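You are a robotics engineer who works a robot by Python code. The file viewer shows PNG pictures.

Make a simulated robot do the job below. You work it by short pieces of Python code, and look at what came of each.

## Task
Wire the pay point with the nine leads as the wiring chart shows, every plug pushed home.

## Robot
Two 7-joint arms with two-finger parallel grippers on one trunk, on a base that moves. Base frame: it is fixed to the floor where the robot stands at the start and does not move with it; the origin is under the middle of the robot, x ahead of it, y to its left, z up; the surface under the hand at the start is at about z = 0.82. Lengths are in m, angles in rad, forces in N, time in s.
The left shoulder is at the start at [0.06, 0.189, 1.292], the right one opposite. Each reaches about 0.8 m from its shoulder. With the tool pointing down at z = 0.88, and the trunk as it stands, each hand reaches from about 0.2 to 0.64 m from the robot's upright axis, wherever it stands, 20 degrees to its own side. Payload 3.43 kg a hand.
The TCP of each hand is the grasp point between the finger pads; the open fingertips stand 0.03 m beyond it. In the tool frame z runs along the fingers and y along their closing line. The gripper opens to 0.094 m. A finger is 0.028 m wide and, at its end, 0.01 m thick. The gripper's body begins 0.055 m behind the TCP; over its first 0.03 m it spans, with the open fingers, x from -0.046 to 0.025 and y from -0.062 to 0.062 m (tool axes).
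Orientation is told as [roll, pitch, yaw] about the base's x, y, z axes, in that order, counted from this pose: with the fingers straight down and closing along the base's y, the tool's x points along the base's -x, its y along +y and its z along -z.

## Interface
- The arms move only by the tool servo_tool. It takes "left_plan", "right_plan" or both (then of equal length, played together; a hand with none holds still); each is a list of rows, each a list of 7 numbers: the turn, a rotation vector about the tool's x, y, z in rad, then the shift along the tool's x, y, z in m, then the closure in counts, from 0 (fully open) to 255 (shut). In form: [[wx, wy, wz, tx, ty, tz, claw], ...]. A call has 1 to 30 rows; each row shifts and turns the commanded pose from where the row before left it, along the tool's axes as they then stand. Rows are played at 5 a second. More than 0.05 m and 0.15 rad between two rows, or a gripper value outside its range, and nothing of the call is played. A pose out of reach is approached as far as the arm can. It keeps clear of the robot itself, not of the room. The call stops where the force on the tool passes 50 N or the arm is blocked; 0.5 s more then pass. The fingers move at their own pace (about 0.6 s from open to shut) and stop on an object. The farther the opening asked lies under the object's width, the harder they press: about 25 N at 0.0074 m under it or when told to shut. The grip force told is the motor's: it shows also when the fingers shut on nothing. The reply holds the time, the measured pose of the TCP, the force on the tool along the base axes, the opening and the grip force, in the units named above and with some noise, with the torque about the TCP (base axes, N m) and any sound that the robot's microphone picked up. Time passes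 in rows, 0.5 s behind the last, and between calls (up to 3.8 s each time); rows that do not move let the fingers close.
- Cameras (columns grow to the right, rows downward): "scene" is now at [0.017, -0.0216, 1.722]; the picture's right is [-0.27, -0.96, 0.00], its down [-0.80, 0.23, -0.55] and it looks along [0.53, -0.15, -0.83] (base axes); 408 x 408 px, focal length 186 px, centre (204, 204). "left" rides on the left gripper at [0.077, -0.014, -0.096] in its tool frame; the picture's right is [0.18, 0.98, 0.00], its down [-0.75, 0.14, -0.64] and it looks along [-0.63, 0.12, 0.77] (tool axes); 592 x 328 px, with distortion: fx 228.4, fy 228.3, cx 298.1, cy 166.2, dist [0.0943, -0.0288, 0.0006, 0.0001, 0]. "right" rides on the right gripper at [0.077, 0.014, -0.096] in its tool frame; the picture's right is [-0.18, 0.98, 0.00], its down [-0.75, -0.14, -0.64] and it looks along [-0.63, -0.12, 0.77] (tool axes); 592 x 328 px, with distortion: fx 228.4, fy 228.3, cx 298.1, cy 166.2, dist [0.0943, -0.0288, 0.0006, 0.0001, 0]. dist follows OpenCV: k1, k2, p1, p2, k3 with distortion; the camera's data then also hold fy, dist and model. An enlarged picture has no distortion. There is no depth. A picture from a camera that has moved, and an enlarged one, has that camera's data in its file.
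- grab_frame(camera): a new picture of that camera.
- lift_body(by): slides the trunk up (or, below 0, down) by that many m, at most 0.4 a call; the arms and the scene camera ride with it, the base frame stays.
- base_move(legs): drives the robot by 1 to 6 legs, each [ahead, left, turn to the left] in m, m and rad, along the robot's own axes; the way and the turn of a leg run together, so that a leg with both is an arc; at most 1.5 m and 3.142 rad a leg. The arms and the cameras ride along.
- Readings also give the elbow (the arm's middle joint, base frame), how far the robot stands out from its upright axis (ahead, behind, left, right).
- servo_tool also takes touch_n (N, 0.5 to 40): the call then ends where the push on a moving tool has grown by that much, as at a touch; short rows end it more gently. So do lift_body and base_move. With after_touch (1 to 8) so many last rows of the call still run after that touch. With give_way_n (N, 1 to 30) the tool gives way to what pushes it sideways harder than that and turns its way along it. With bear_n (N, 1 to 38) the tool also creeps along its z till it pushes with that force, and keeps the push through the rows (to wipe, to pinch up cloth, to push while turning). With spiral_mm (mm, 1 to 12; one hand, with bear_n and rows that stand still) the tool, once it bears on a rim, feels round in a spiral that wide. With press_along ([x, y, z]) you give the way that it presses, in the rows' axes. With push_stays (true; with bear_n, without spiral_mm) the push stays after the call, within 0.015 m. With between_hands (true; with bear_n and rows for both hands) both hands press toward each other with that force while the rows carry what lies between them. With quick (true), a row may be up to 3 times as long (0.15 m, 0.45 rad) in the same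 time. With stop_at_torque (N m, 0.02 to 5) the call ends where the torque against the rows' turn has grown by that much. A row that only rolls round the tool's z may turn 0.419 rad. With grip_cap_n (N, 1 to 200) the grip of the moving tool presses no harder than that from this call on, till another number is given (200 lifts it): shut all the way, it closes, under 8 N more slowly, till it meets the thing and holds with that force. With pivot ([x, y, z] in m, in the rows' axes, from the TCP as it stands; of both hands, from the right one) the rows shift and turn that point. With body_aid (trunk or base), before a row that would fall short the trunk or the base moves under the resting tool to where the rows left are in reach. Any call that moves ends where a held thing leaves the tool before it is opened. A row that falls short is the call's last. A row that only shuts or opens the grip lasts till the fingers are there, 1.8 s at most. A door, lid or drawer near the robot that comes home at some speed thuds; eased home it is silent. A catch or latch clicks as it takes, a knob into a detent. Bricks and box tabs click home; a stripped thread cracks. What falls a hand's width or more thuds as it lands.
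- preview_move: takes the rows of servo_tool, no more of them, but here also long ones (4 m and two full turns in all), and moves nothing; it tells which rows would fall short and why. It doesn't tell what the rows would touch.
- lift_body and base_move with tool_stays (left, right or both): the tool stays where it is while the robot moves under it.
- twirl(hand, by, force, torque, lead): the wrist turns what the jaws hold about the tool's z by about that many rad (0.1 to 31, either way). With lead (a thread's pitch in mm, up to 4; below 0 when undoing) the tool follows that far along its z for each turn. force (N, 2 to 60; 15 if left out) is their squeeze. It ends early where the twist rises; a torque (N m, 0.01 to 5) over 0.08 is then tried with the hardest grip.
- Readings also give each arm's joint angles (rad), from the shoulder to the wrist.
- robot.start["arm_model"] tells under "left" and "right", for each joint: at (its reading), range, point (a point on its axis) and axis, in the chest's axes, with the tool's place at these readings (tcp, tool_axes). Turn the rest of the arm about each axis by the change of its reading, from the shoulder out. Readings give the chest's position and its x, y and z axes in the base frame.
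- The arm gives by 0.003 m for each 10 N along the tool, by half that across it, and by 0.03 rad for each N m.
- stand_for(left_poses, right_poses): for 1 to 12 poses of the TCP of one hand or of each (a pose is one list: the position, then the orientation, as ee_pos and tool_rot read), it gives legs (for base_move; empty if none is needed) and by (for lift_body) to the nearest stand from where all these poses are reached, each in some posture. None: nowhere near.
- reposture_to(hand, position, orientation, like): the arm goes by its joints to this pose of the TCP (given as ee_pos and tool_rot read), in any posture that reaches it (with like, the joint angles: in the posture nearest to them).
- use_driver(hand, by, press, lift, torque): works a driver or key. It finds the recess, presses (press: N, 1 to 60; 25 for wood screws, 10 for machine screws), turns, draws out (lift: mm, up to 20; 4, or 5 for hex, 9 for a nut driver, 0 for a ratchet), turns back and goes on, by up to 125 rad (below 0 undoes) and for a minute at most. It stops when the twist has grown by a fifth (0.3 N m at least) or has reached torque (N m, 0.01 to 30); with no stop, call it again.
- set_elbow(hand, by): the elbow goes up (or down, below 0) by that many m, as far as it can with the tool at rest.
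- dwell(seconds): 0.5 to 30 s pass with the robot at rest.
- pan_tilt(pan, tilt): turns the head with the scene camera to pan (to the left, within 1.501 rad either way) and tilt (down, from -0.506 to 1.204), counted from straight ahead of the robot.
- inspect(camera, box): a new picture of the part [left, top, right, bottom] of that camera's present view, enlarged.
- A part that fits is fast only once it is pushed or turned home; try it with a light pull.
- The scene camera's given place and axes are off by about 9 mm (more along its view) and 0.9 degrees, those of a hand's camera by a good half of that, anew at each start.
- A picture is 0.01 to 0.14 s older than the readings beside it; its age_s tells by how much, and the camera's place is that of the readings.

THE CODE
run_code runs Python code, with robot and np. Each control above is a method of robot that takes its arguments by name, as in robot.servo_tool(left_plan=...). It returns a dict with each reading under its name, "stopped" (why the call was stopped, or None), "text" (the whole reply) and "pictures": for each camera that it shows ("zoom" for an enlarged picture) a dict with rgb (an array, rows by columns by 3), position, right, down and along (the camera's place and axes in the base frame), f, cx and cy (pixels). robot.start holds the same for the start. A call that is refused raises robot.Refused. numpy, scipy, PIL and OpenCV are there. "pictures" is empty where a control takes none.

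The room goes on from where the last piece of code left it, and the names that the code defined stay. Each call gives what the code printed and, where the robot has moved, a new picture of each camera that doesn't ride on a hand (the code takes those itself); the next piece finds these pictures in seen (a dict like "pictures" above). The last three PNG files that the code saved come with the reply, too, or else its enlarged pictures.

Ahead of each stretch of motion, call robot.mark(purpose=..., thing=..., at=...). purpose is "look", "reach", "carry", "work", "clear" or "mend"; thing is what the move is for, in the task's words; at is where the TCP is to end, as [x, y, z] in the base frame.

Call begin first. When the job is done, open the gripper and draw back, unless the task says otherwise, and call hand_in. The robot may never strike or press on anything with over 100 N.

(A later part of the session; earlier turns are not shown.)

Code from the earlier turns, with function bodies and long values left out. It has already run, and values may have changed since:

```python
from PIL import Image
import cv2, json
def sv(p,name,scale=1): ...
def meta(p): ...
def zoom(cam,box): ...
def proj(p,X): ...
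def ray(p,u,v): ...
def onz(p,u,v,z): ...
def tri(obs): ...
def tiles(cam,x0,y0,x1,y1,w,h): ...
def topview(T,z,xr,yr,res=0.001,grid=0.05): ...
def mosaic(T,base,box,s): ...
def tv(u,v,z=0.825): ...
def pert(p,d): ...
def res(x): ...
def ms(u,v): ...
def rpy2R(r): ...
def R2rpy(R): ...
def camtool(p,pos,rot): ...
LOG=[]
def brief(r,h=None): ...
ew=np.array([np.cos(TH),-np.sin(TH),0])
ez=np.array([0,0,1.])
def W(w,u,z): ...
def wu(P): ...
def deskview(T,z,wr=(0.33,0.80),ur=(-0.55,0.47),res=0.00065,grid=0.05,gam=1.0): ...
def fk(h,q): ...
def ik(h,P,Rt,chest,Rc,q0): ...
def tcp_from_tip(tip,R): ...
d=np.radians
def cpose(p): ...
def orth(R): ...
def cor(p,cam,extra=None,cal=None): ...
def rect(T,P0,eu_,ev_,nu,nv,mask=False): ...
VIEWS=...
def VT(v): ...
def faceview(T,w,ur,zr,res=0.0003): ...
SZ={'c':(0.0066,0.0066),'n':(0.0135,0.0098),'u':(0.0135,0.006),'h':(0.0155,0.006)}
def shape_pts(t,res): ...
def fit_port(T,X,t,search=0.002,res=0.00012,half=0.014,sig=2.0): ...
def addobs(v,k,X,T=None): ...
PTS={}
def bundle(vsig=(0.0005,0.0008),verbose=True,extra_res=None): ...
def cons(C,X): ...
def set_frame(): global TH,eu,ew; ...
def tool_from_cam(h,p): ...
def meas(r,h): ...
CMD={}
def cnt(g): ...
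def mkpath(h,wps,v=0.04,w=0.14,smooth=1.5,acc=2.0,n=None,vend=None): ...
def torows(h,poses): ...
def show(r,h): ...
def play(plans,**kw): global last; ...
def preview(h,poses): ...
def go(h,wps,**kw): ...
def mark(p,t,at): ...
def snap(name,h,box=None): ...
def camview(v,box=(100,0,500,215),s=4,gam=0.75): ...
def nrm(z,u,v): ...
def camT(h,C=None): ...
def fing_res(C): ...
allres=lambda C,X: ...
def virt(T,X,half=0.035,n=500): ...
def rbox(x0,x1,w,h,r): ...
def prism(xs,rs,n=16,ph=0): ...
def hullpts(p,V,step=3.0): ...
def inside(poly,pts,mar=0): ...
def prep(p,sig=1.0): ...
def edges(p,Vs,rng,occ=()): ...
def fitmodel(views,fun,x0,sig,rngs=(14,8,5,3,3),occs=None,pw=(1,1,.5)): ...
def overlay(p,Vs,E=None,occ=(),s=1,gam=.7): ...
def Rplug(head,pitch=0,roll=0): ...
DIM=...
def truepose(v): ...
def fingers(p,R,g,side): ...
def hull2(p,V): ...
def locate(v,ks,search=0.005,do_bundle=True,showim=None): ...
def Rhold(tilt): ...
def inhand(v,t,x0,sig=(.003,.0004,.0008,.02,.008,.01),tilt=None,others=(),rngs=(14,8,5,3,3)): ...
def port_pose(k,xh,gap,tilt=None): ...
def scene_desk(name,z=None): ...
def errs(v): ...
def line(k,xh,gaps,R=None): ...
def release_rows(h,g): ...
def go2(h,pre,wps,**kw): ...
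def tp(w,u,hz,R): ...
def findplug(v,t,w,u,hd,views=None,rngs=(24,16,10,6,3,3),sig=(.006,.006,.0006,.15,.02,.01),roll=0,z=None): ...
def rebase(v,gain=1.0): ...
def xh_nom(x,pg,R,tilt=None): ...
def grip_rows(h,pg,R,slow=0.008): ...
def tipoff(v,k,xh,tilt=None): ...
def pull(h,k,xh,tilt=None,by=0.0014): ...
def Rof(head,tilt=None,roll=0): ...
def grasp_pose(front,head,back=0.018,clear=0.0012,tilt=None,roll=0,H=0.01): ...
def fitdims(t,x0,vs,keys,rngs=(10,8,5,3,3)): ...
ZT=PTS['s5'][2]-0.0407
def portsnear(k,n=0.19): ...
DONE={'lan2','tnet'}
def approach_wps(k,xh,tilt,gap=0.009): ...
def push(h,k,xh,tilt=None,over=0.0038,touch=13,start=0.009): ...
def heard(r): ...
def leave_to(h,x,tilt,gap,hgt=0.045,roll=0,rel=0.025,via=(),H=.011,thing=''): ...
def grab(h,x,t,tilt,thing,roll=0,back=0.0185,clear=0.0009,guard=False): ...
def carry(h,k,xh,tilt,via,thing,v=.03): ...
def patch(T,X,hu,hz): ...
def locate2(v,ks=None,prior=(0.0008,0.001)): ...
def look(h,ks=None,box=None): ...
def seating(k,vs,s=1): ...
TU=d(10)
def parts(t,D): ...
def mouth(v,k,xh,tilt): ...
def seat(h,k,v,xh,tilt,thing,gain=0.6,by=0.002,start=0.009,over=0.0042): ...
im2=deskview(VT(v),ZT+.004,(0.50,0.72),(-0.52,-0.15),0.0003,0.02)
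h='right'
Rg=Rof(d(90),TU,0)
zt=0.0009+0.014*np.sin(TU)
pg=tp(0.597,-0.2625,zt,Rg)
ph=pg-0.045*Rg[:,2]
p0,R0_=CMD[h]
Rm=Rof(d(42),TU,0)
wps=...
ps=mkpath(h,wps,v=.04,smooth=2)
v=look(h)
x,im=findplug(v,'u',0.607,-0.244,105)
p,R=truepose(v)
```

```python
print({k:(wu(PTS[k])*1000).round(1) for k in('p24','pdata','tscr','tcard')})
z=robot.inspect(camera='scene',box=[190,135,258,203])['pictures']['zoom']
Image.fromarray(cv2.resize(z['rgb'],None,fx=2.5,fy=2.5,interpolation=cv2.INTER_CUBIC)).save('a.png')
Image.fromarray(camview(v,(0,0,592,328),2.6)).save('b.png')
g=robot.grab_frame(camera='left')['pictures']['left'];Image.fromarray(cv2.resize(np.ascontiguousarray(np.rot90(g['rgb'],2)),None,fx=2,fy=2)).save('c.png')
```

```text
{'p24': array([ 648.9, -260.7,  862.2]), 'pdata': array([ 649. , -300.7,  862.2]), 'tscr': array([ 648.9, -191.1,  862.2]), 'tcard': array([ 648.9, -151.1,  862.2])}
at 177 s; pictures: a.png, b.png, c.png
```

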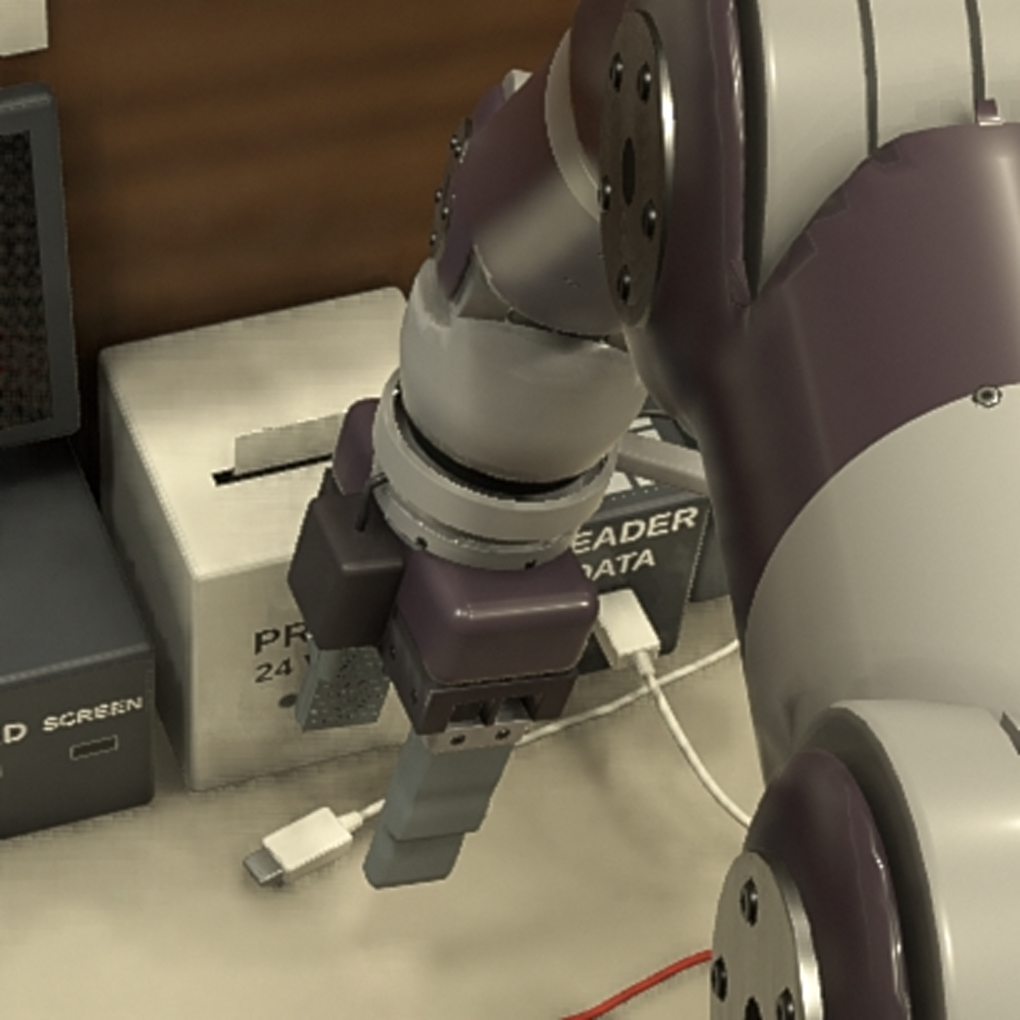

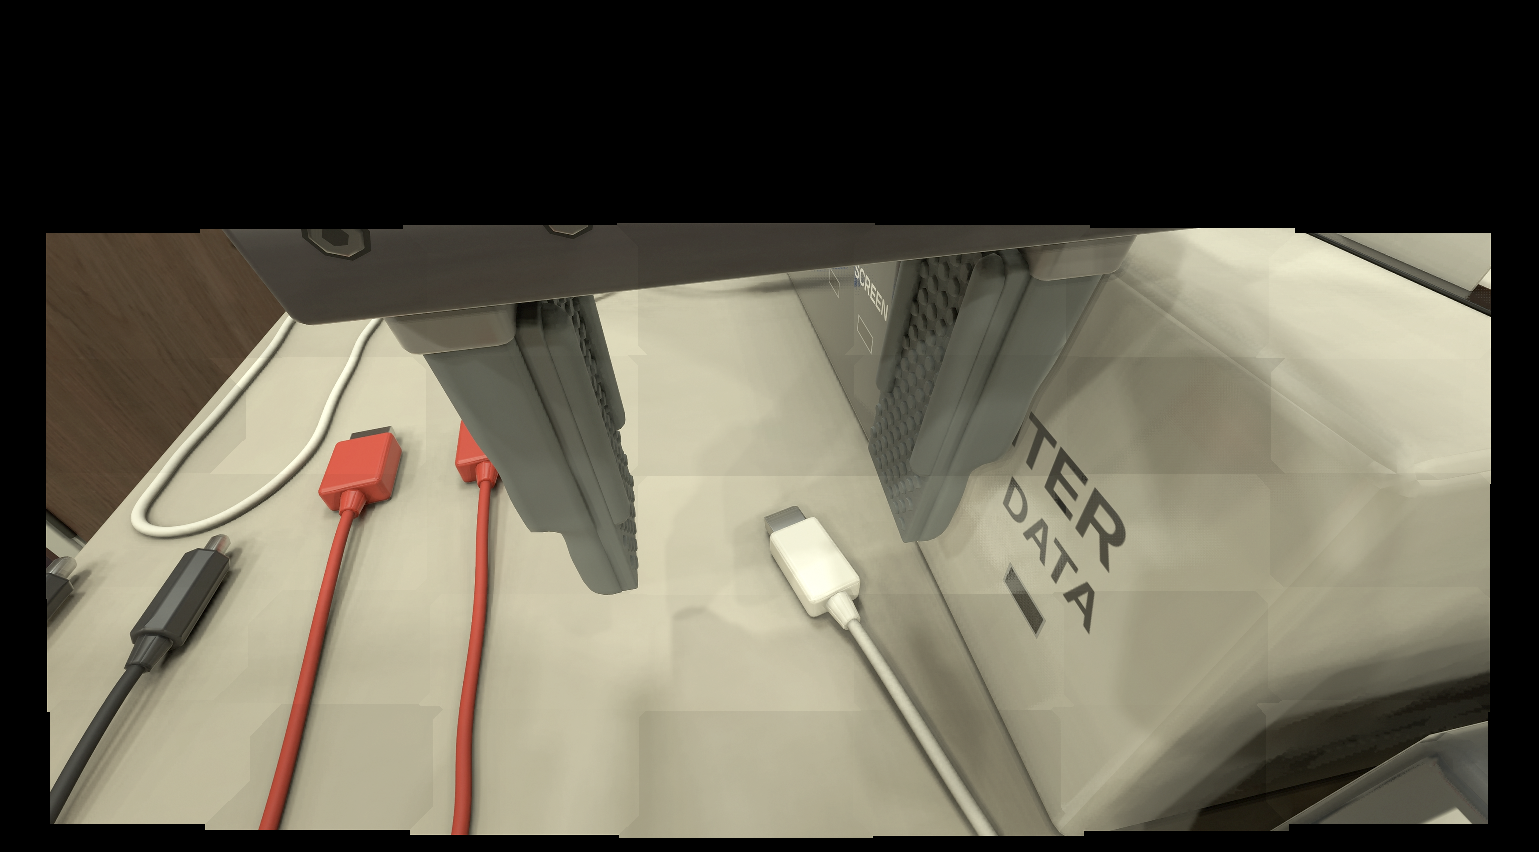

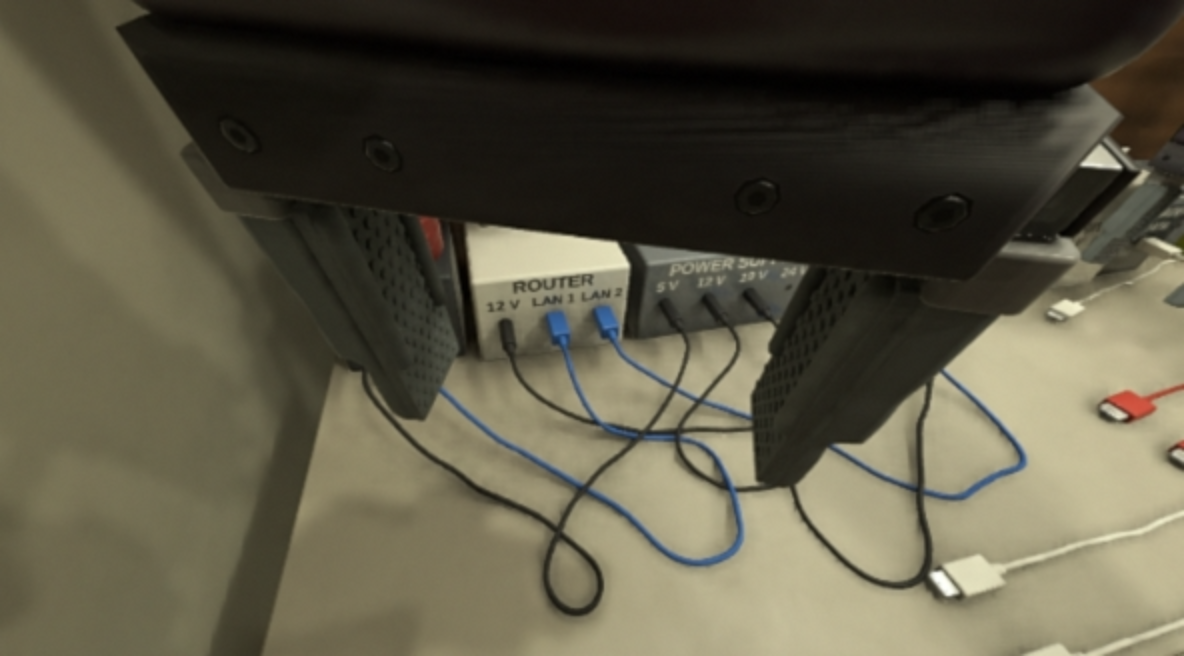

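```python
rebase(v,0.5)
xg=np.array([0.5985,-0.2432,ZT+.0043,d(90),0,0])
pg,Rg=grasp_pose(W(*xg[:3]),xg[3],back=0.0185,clear=0.0010,tilt=TU,H=DIM['u']['H']);xh=xh_nom(xg,pg,Rg,TU)
mark('reach','white lead, plug for TILL CARD',pg)
ps=mkpath(h,[(pg-0.018*Rg[:,2],Rg,None,0.018),(pg,Rg,None,0.008)],smooth=1.3)
r=play({h:ps},touch_n=4)
if not r['stopped']:
    r=play({h:[(pg,Rg,cnt(0.044)),(pg,Rg,cnt(0.030)),(pg,Rg,255)]})
v=look(h)
xh1,im=inhand(v,'u',xh,sig=(.004,.0004,.001,.03,.01,.02),tilt=TU);print(xh*1000)
Image.fromarray(im).save('b.png');Image.fromarray(camview(v)).save('a.png')
```

```text
true-cmd [ 0.14 -0.55  0.57] [ 2.6 -1.4 -1.4]
t=179.6 right stop=None tip(wuz)=[ 597.5 -261.4  825.1] err=[-1.1  0.2 -0. ] roterr=[ 2. -2. -2.] F(wuz)=[-1.6  0.1  0.3] M=[-0.05  0.02  0.01] gap=0.0578 grip=0.0 q=[ 0.18  0.95  0.39  1.16  0.28  0.69 -2.  ]
   >> right joints allow a turn about the tool's z of: [4.887, -1.047]
t=180.6 right stop=None tip(wuz)=[ 597.9 -261.5  825.3] err=[-0.5  0.1  0.2] roterr=[ 3.  1. -1.] F(wuz)=[ 0.3  0.5 -0.2] M=[ 0.02  0.03 -0.02] gap=0.0160 grip=24.8 q=[ 0.18  0.96  0.39  1.16  0.27  0.7  -2.  ]
   >> right joints allow a turn about the tool's z of: [4.887, -1.047]
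landmarks p24 pdata pdata P24 PDATA rms 0.16 max 0.32 mm extra [-1.38  1.18 -0.83  0.17 -0.52 -0.24]
true-cmd [0.22 0.48 1.21] [ 4.6  1.5 -1.7]
inhand [16.89  0.39  0.36 23.49 -0.49 -9.93] +- [ 0.6   0.14  0.59 10.06  3.33 12.14] front [ 598.3 -244.2  826.7]
[18.5         0.          0.86892551  0.          0.          0.        ]
at 181 s; pictures: scene, b.png, a.png
```

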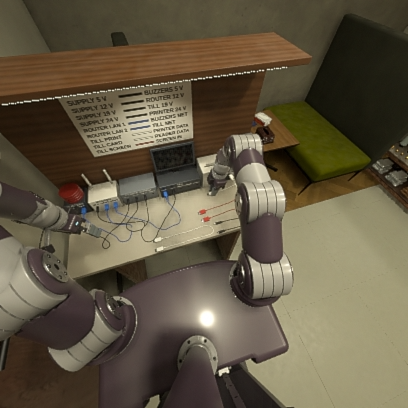

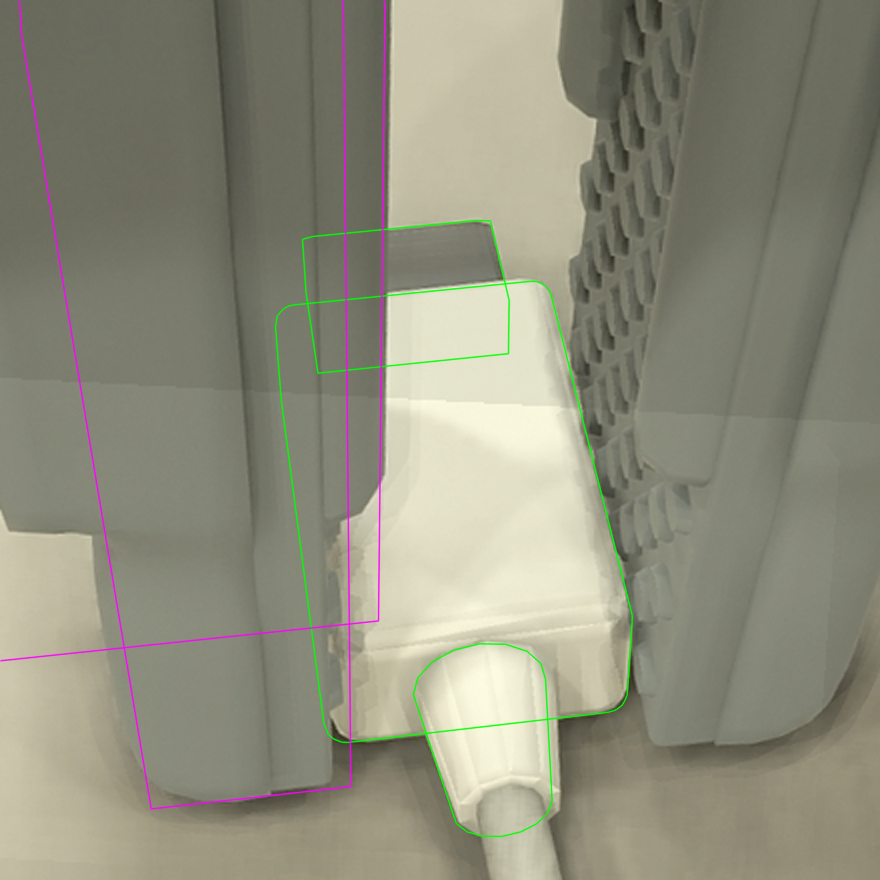

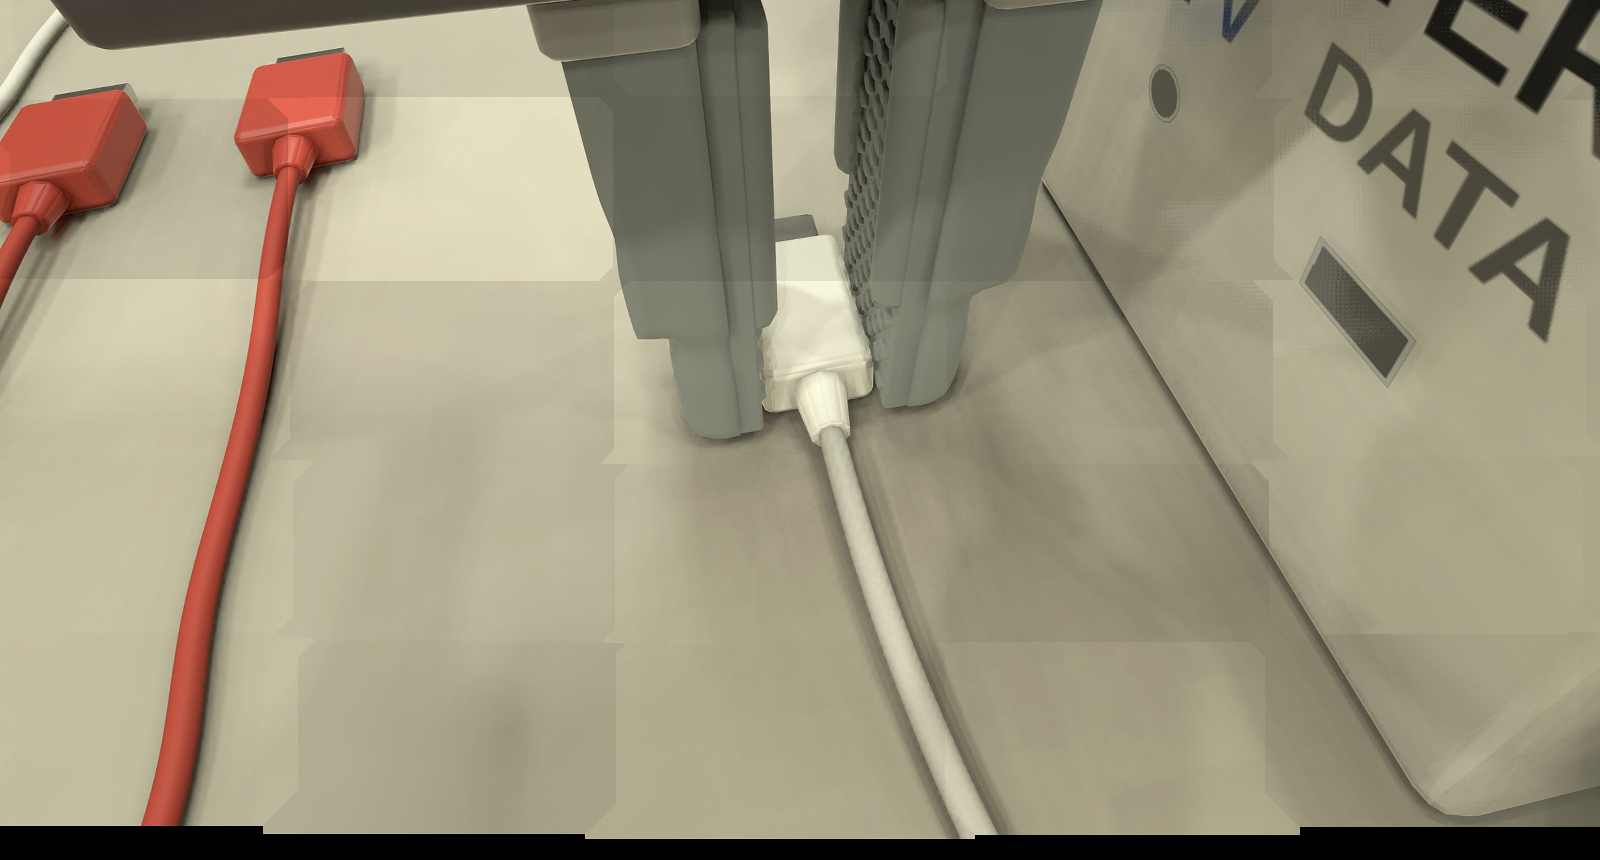

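```python
xh=np.array([0.0175,0,0.0006,0.005,0,0])
Ra_,Rb_=Rof(d(88),TU),Rof(d(40),TU)
via=[(tp(0.594,-0.255,0.036,Ra_),Ra_,None,0.025),(tp(0.586,-0.200,0.050,Rb_),Rb_,None)]
r=carry(h,'tcard',xh,TU,via,'white lead to TILL CARD')
v=look(h)
xh1,im=inhand(v,'u',xh,tilt=TU);e=tipoff(v,'tcard',xh1,TU)
Image.fromarray(im).save('b.png');Image.fromarray(camview(v)).save('a.png')
```

```text
t=184.2 right stop=None tip(wuz)=[ 613.6 -149.7  862.6] err=[-0.3  1.2  1. ] roterr=[ 6. -4.  0.] F(wuz)=[-0.5 -0.6 -0.1] M=[ 0.   -0.01  0.  ] gap=0.0160 grip=24.9 q=[-0.14  0.77  0.37  1.42 -0.03  0.39  0.14]
   >> right joints allow a turn about the tool's z of: [2.793, -3.142]
landmarks tnet tnet t19 t19 tprint p24 p24 pdata pdata rdata TPRINT P24 PDATA rms 0.09 max 0.29 mm extra [-0.61  1.05 -0.34 -0.31 -0.19  0.46]
true-cmd [-0.21  0.14  0.8 ] [ 6.6 -2.7 -0.8]
inhand [16.81  0.33  0.63  8.36 -0.9  -2.31] +- [ 0.5   0.11  0.45 11.69  3.16  8.47] front [ 630.5 -150.5  863.1]
plug tip - port (mm) [-9.82  0.63  0.88] angles [ 0.25  0.04 -0.1 ]
at 184 s; pictures: scene, b.png, a.png
```

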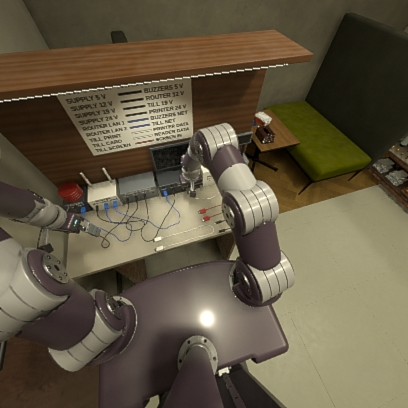

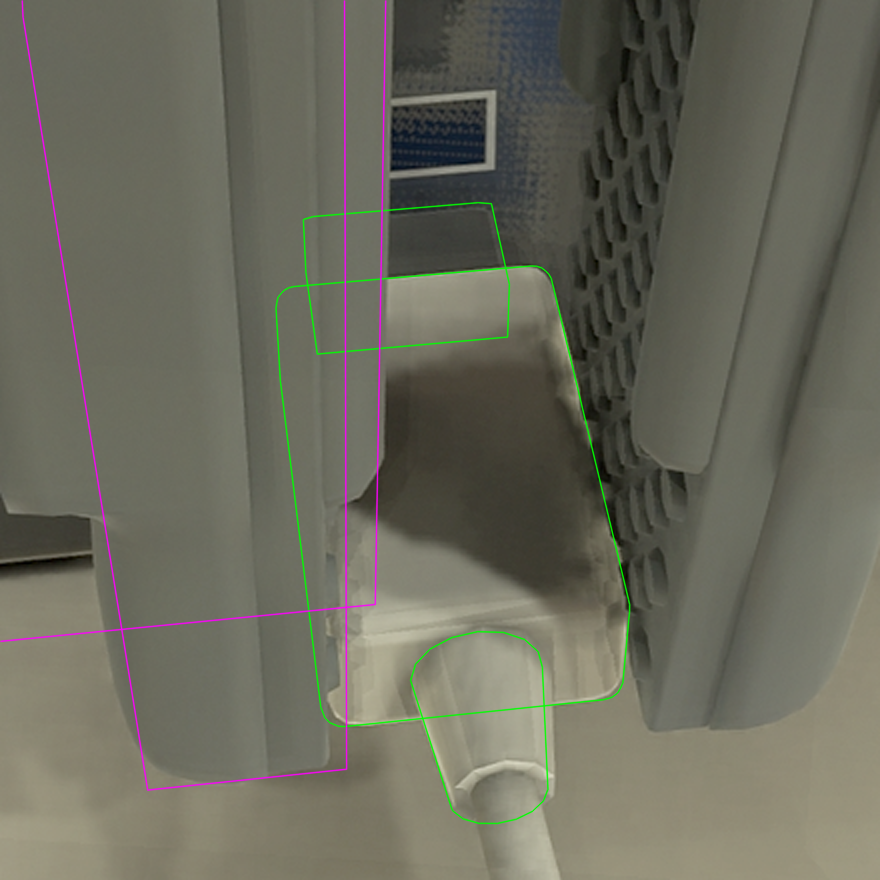

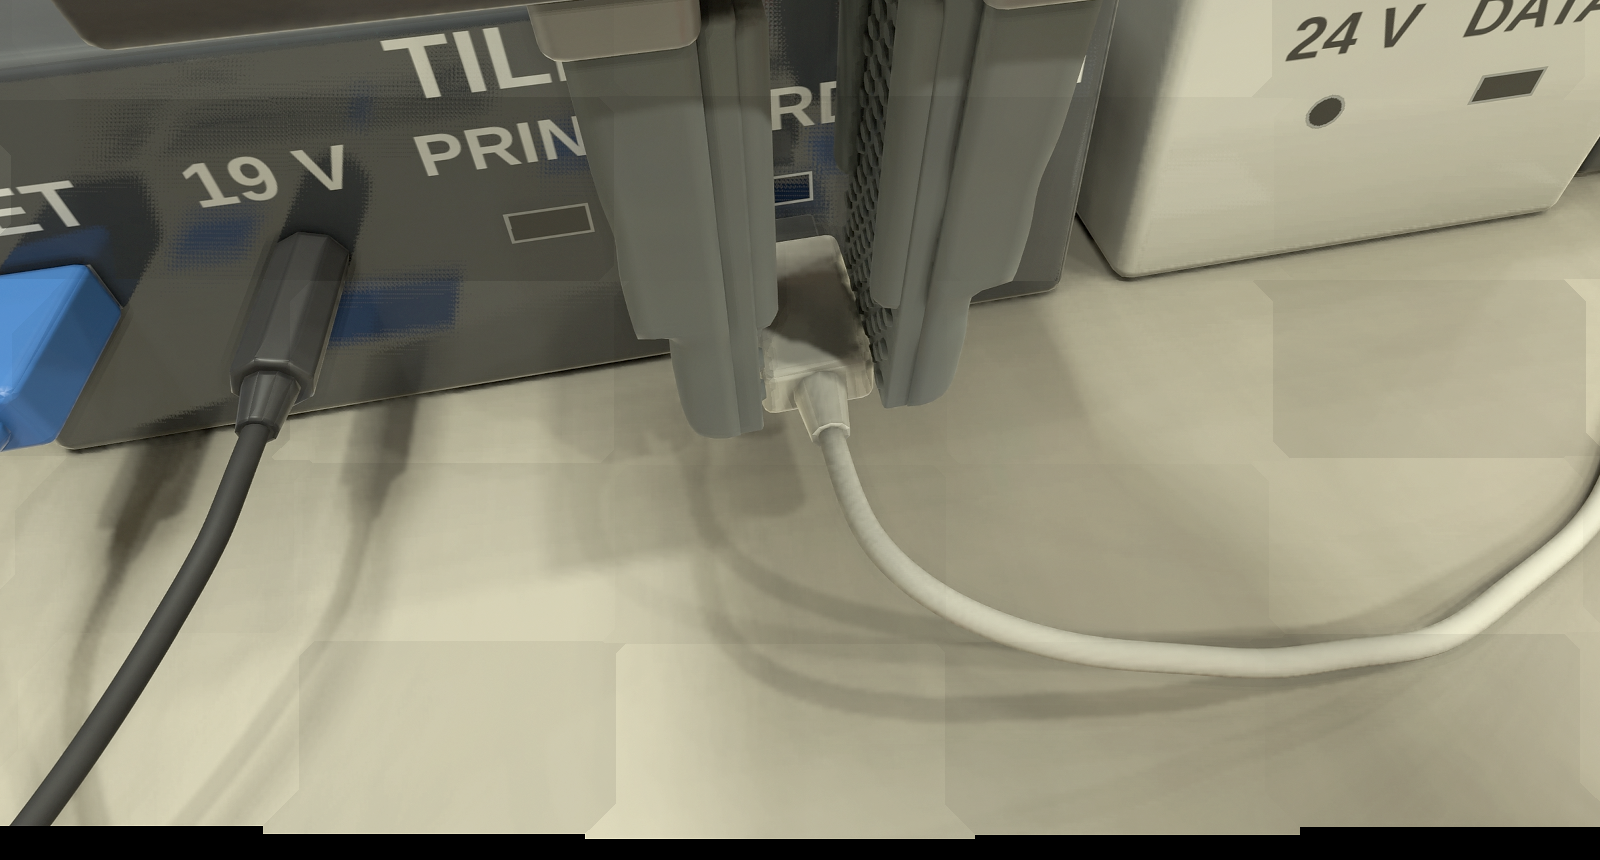

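```python
for a in('R47','R48','R49'):
    try:
        x_,_=inhand(a,'u',xh,tilt=TU);tipoff(a,'rdata',x_,TU)
    except Exception as e: print(a,e)
Image.fromarray(mouth('R48','rdata',x_,TU)).save('a.png')
Image.fromarray(mouth(v,'tcard',xh1,TU)).save('b.png')
for L in LOG[-9:]:
    print(L[1],L[2]['text'][:420].replace('\n',' | '));print()
```

```text
inhand [17.12  0.23  0.8  14.02  1.59 -2.57] +- [ 0.53  0.11  0.49 10.69  3.24  8.81] front [ 640.5 -382.1  861.6]
plug tip - port (mm) [-9.91  0.78 -0.78] angles [-0.25  0.84  0.19]
inhand [ 17.56   0.14   0.56 -10.19   2.11  -3.76] +- [ 0.56  0.13  0.49 13.03  3.77  8.96] front [ 647.9 -382.1  862.8]
plug tip - port (mm) [-2.56  0.73  0.67] angles [-0.28 -0.5   0.25]
inhand [ 17.13   0.23   0.93 -12.96  -1.39  -1.93] +- [ 0.51  0.13  0.45 12.04  3.49  8.24] front [ 658.6 -382.8  863.1]
plug tip - port (mm) [8.24 0.01 1.01] angles [ 0.28 -0.71 -0.39]
{} clock: 164.7 | left_ee_pos: [0.5027, 0.1673, 1.0207] | left_tool_rot: [-0.005, -0.177, -0.653] | left_ft_force: [0.3, -0.1, -0.3] | left_mean force: [0.11, -0.18, 0.21] | left_moment: [-0.02, 0.02, -0.03] | left_finger_gap: 0.0934 | left_grasp_force: 0.0 | left_joint angles: [0.41, 0.361, -0.005, 2.293, 0.353, 0.393, -1.129] | left_elbow: [0.3153, 0.164, 1.4451] | right_ee_pos: [0.4987, -0.3964, 0.853] | right_tool_rot: [0.001, -0.175, 1.

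{} clock: 169.0 | left_ee_pos: [0.5025, 0.1672, 1.0208] | left_tool_rot: [-0.005, -0.177, -0.653] | left_ft_force: [-1.2, -0.5, -0.9] | left_moment: [0.0, 0.05, -0.03] | left_finger_gap: 0.0934 | left_grasp_force: 0.0 | left_joint angles: [0.41, 0.361, -0.005, 2.293, 0.353, 0.391, -1.129] | left_elbow: [0.3166, 0.1665, 1.4459] | right_ee_pos: [0.5185, -0.5085, 0.8897] | right_tool_rot: [-0.001, -0.174, -0.219] | right_ft_force: [0.2, -0.9, -

{} clock: 169.9 | left_ee_pos: [0.5026, 0.1671, 1.0208] | left_tool_rot: [-0.004, -0.177, -0.653] | left_ft_force: [0.3, -0.2, 0.2] | left_moment: [0.01, -0.04, 0.03] | left_finger_gap: 0.0934 | left_grasp_force: 0.1 | left_joint angles: [0.41, 0.361, -0.005, 2.293, 0.353, 0.391, -1.129] | left_elbow: [0.3166, 0.1665, 1.4459] | right_ee_pos: [0.5256, -0.5094, 0.8899] | right_tool_rot: [-0.001, -0.174, -0.219] | right_ft_force: [0.2, 0.6, -0.

{'touch_n': 15} clock: 172.3 | left_ee_pos: [0.5021, 0.1674, 1.0209] | left_tool_rot: [-0.005, -0.177, -0.653] | left_ft_force: [0.4, -0.6, -0.7] | left_moment: [0.0, 0.02, 0.02] | left_finger_gap: 0.0934 | left_grasp_force: 0.0 | left_joint angles: [0.408, 0.365, -0.005, 2.29, 0.351, 0.393, -1.126] | left_elbow: [0.3176, 0.1654, 1.4439] | right_ee_pos: [0.5375, -0.513, 0.8906] | right_tool_rot: [0.007, -0.173, -0.227] | right_ft_force: [-8.6, 3.6, 2.7] | 

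{} clock: 173.2 | left_ee_pos: [0.503, 0.1674, 1.0207] | left_tool_rot: [-0.005, -0.177, -0.653] | left_ft_force: [0.0, 0.8, 0.3] | left_moment: [0.01, 0.01, 0.02] | left_finger_gap: 0.0934 | left_grasp_force: 0.0 | left_joint angles: [0.41, 0.36, -0.005, 2.293, 0.353, 0.391, -1.129] | left_elbow: [0.3158, 0.164, 1.4467] | right_ee_pos: [0.5372, -0.5129, 0.8903] | right_tool_rot: [0.005, -0.185, -0.227] | right_ft_force: [3.3, 0.4, -0.8] | rig

{} clock: 177.2 | left_ee_pos: [0.5028, 0.1673, 1.0207] | left_tool_rot: [-0.005, -0.177, -0.653] | left_ft_force: [0.1, -0.2, -0.3] | left_moment: [-0.02, 0.02, 0.01] | left_finger_gap: 0.0934 | left_grasp_force: 0.1 | left_joint angles: [0.41, 0.361, -0.005, 2.293, 0.353, 0.391, -1.129] | left_elbow: [0.3146, 0.1645, 1.4426] | right_ee_pos: [0.5213, -0.4005, 0.8988] | right_tool_rot: [0.0, -0.177, 1.35] | right_ft_force: [0.3, -0.2, 0.0] | r

{'touch_n': 4} clock: 179.6 | left_ee_pos: [0.5027, 0.1672, 1.0207] | left_tool_rot: [-0.005, -0.177, -0.653] | left_ft_force: [0.8, 0.7, 0.0] | left_moment: [0.03, -0.02, 0.01] | left_finger_gap: 0.0934 | left_grasp_force: 0.1 | left_joint angles: [0.41, 0.361, -0.005, 2.293, 0.353, 0.391, -1.129] | left_elbow: [0.3159, 0.1657, 1.4448] | right_ee_pos: [0.5244, -0.3912, 0.8546] | right_tool_rot: [-0.002, -0.177, 1.348] | right_ft_force: [-1.5, 0.4, 0.3]

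{} clock: 180.6 | left_ee_pos: [0.5027, 0.1673, 1.0207] | left_tool_rot: [-0.005, -0.177, -0.653] | left_ft_force: [0.2, 0.1, -0.3] | left_mean force: [0.16, 0.08, 0.04] | left_moment: [-0.03, -0.02, -0.03] | left_finger_gap: 0.0934 | left_grasp_force: 0.1 | left_joint angles: [0.41, 0.361, -0.005, 2.293, 0.353, 0.391, -1.129] | left_elbow: [0.3159, 0.1657, 1.4448] | right_ee_pos: [0.5249, -0.3914, 0.8548] | right_tool_rot: [0.002, -0.177, 1

{} clock: 184.2 | left_ee_pos: [0.5027, 0.167, 1.0194] | left_tool_rot: [-0.005, -0.177, -0.653] | left_ft_force: [0.1, -0.2, 0.0] | left_moment: [-0.03, 0.03, 0.0] | left_finger_gap: 0.0934 | left_grasp_force: 0.1 | left_joint angles: [0.41, 0.346, -0.012, 2.292, 0.333, 0.415, -1.108] | left_elbow: [0.3114, 0.1627, 1.4422] | right_ee_pos: [0.5605, -0.2796, 0.8921] | right_tool_rot: [0.007, -0.182, -0.222] | right_ft_force: [-0.6, -0.5, -0.1
at 184 s; pictures: a.png, b.png
```

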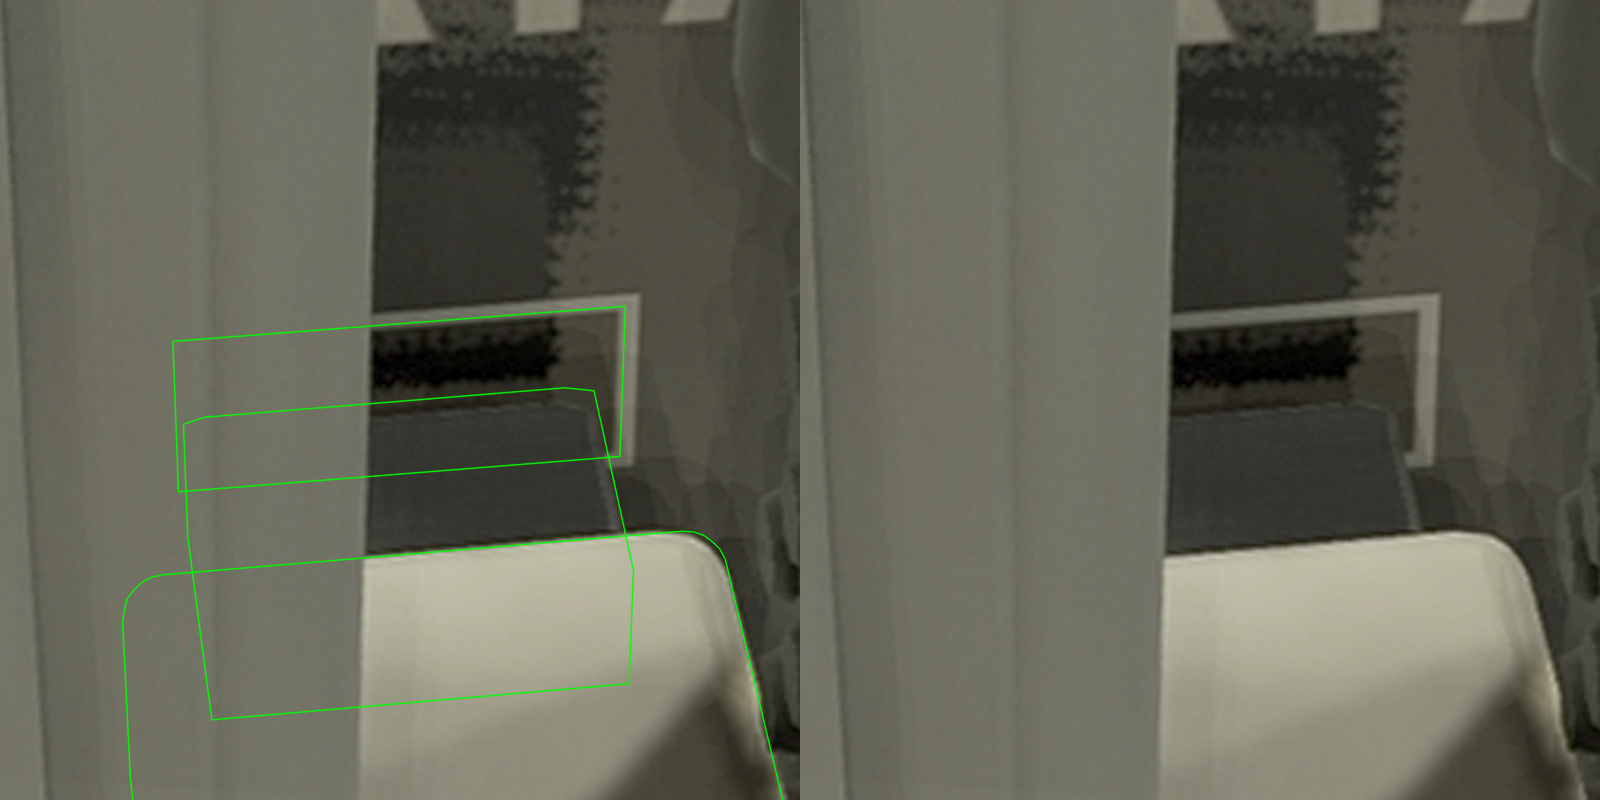

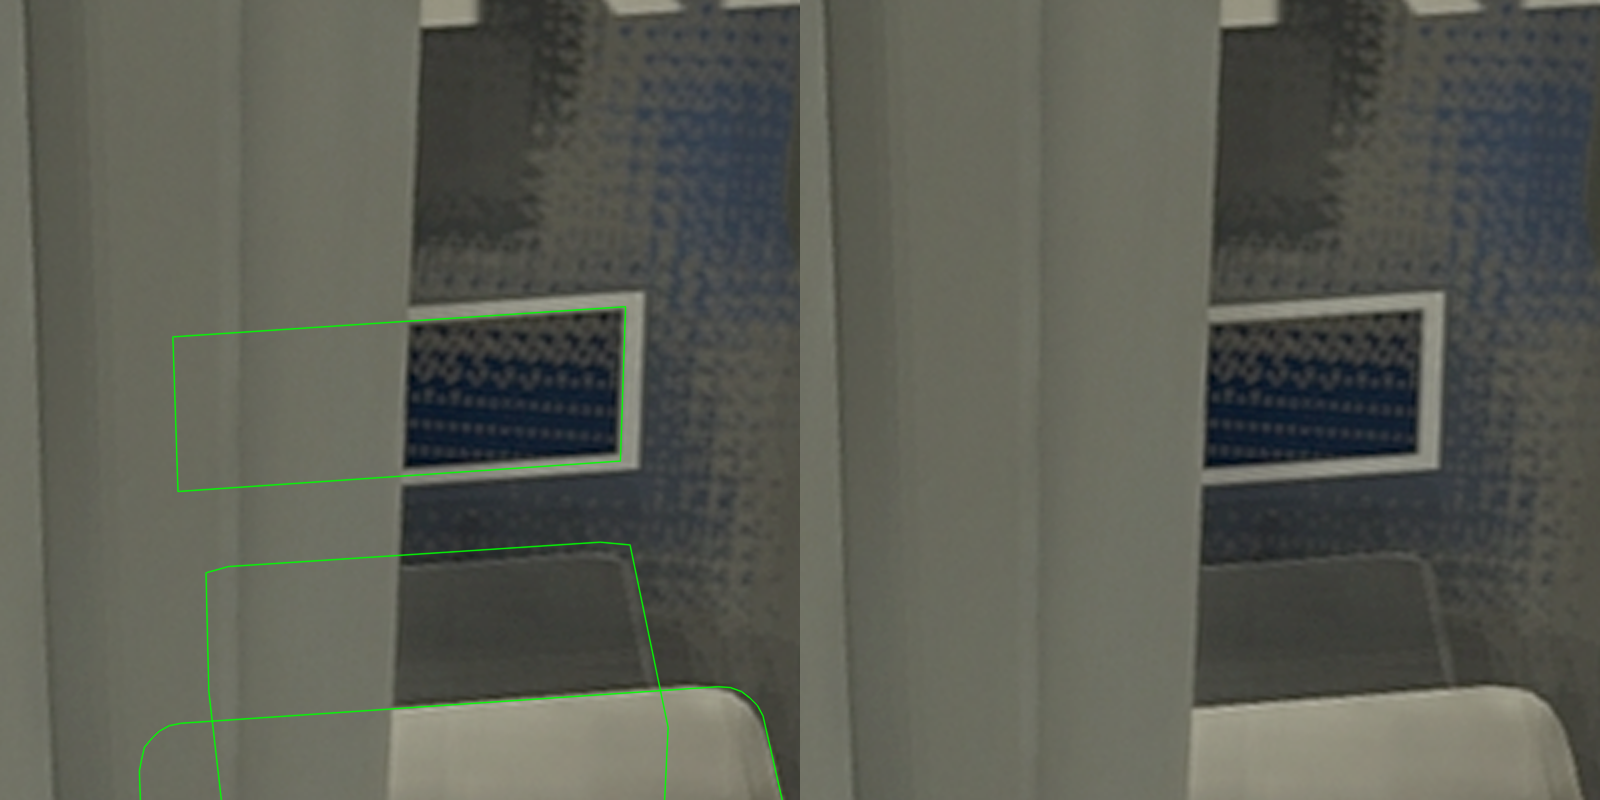

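```python
xh=np.array([0.0175,0.0003,0.0001,0.004,0,0]);tipoff(v,'tcard',xh,TU)
ok,v=seat(h,'tcard',v,xh,TU,'white lead to TILL CARD',gain=0.6)
print(ok,DONE)
Image.fromarray(scene_desk('S_b')).save('b.png')
```

```text
plug tip - port (mm) [-9.13  0.61  0.39] angles [ 0.38 -0.21 -0.05]
true-cmd [-0.21  0.14  0.8 ] [ 6.6 -2.7 -0.8]
t=186.8 right stop=None tip(wuz)=[ 629.5 -151.1  861.8] err=[-5.3  0.5 -0.2] roterr=[-2. 10. -2.] F(wuz)=[-11.   -0.7   5.7] M=[-0.05  0.2  -0.04] gap=0.0160 grip=25.2 q=[-0.14  0.84  0.32  1.33 -0.04  0.48  0.14]
   >> right joints allow a turn about the tool's z of: [2.793, -3.142] | heard: snap
landmarks tnet tnet t19 t19 tprint p24 p24 pdata pdata TPRINT P24 PDATA rms 0.09 max 0.34 mm extra [ 0.61  1.33 -1.35 -0.26  0.72  0.42]
true-cmd [-3.65  0.12  1.07] [-2.1  9.6 -1.1]
plug tip - port (mm) [8.41 0.02 0.77] angles [-0.12  0.55 -0.06]
t=187.5 right stop=None tip(wuz)=[ 629.6 -150.9  861.7] err=[ 0.2  0.6 -0.4] roterr=[-2.  1. -0.] F(wuz)=[-0.4 -0.2  0.3] M=[0.04 0.01 0.02] gap=0.0160 grip=24.6 q=[-0.14  0.83  0.34  1.35 -0.05  0.46  0.14]
   >> right joints allow a turn about the tool's z of: [2.793, -3.142]
mean force None
True {'lan2', 'b5', 's5', 's12', 'tcard', 'lan1', 'bnet', 'tnet', 's19', 'rdata', 't19', 'r12'}
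at 188 s; pictures: scene, a.png, b.png
```

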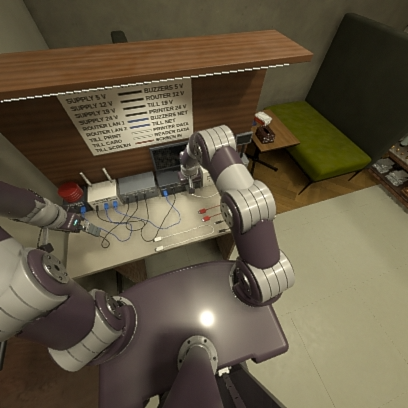

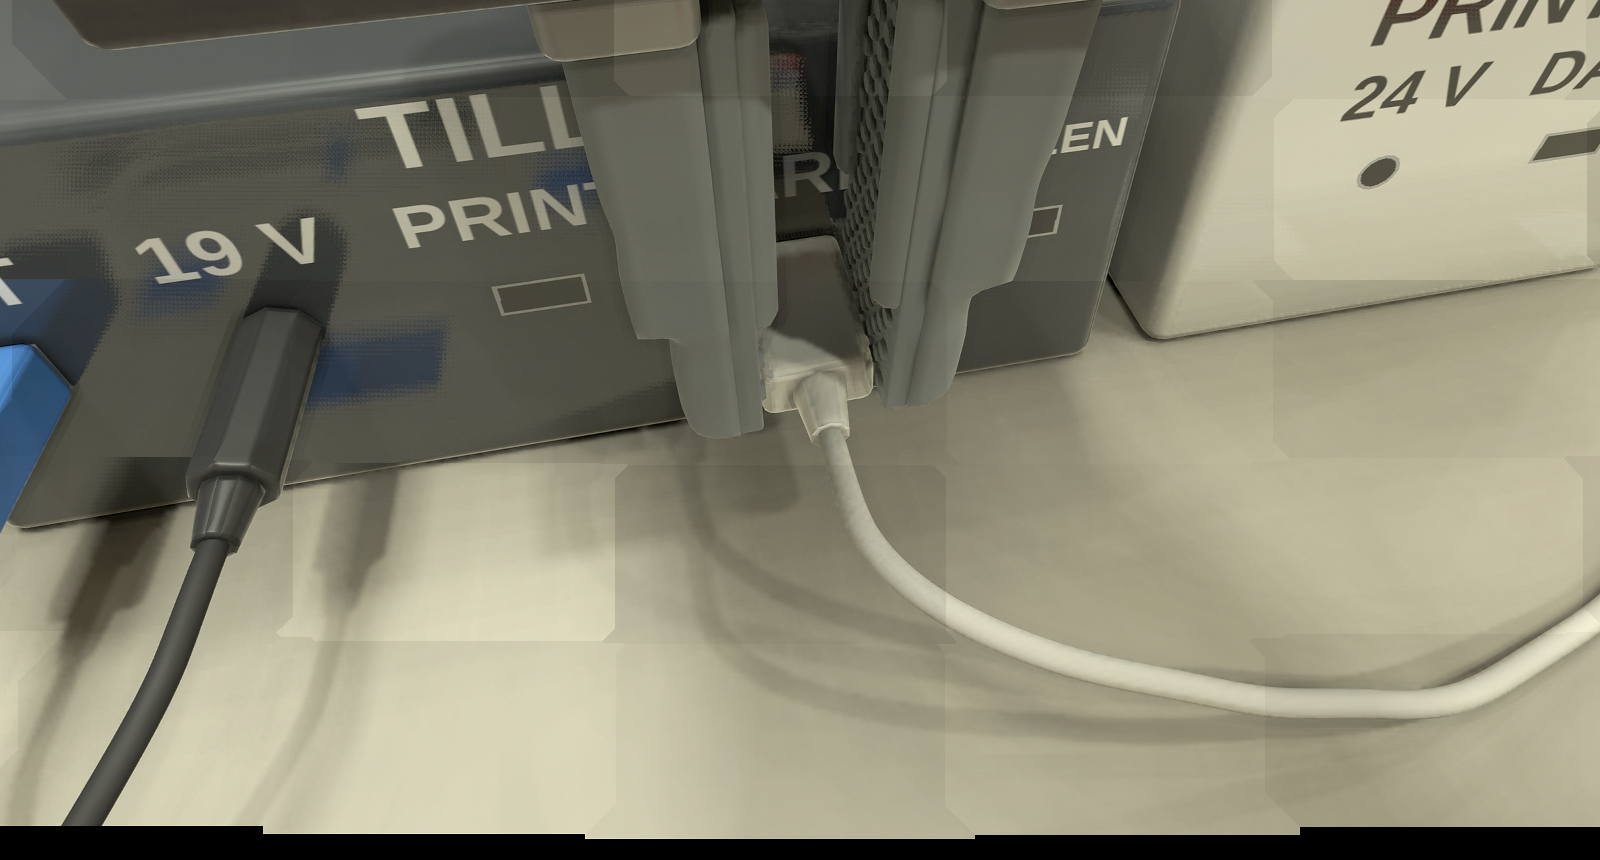

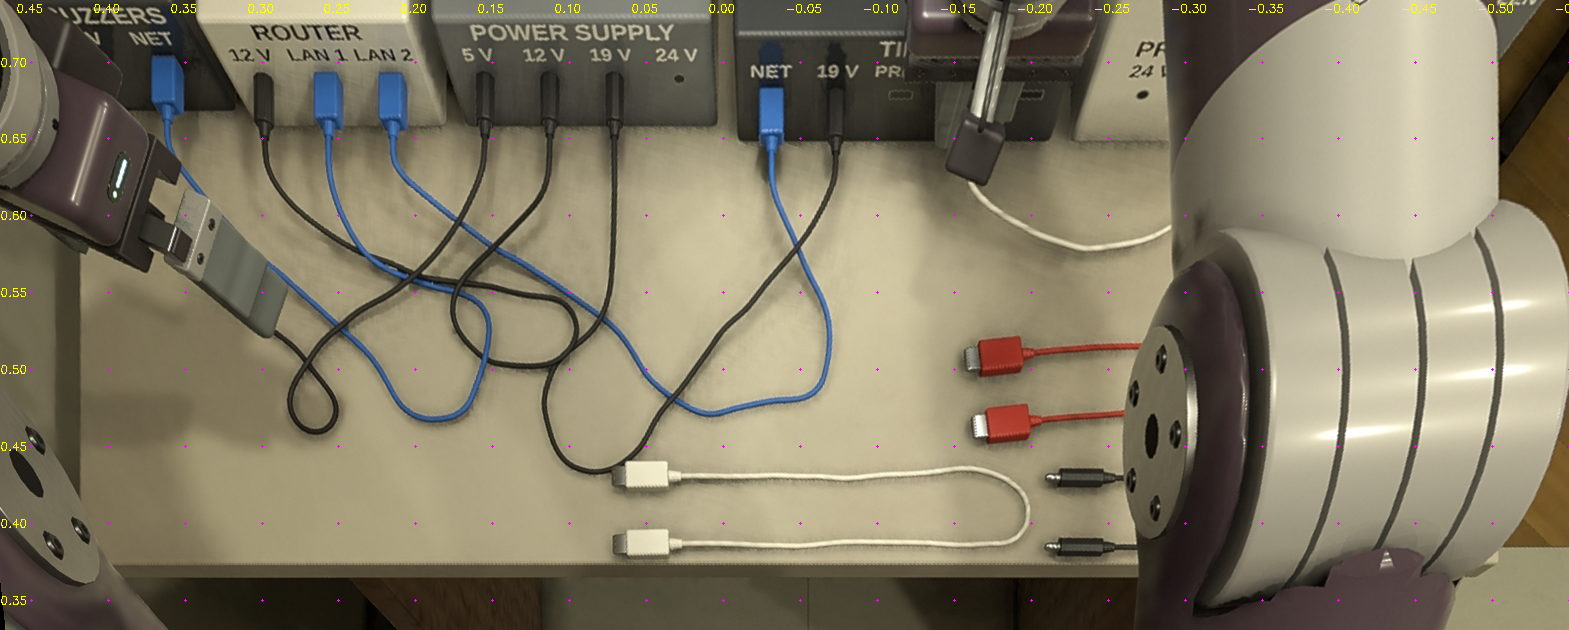

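```python
print(v,[a for a in VIEWS if a.startswith('R5')])
DIM['h'].update(L=.028,ch=.001,r0=.0036,r1=.0026,rl=.008)
xRa,im=findplug('R51','h',0.507,-0.164,96,views=['S_a'])
xRb,im2=findplug('R50','h',0.462,-0.170,96,views=['R51','S_a'])
Image.fromarray(im).save('a.png');Image.fromarray(im2).save('b.png')
xx,im3=fitdims('h',xRb,['R50','R51'],['L','W','H','l','w','h']);Image.fromarray(im3).save('c.png')
print(SZ)
```

```text
R53 ['R5', 'R50', 'R51', 'R52', 'R53']
plug [ 506.2 -165.5  825.9] [96.6 -0.4  0.2] +- [0.06 0.05 0.05] [0.2 0.2 0.4] height over desk 4.3
plug [ 462.4 -171.6  826.5] [96.3  0.1  0.8] +- [0.04 0.04 0.04] [0.2 0.1 0.4] height over desk 4.9
h [ 462.1 -170.4  826.3] [96.  -0.6 -0.1] {'L': 27.34, 'W': 19.35, 'H': 10.62, 'l': 8.41, 'w': 14.11, 'h': 4.16} [0.15 0.21 0.16 6.51 7.89 5.84 0.23 0.07 0.09 0.2  0.16 0.21]
{'c': (0.0066, 0.0066), 'n': (0.0135, 0.0098), 'u': (0.0135, 0.006), 'h': (0.0155, 0.006)}
at 188 s; pictures: a.png, c.png
```

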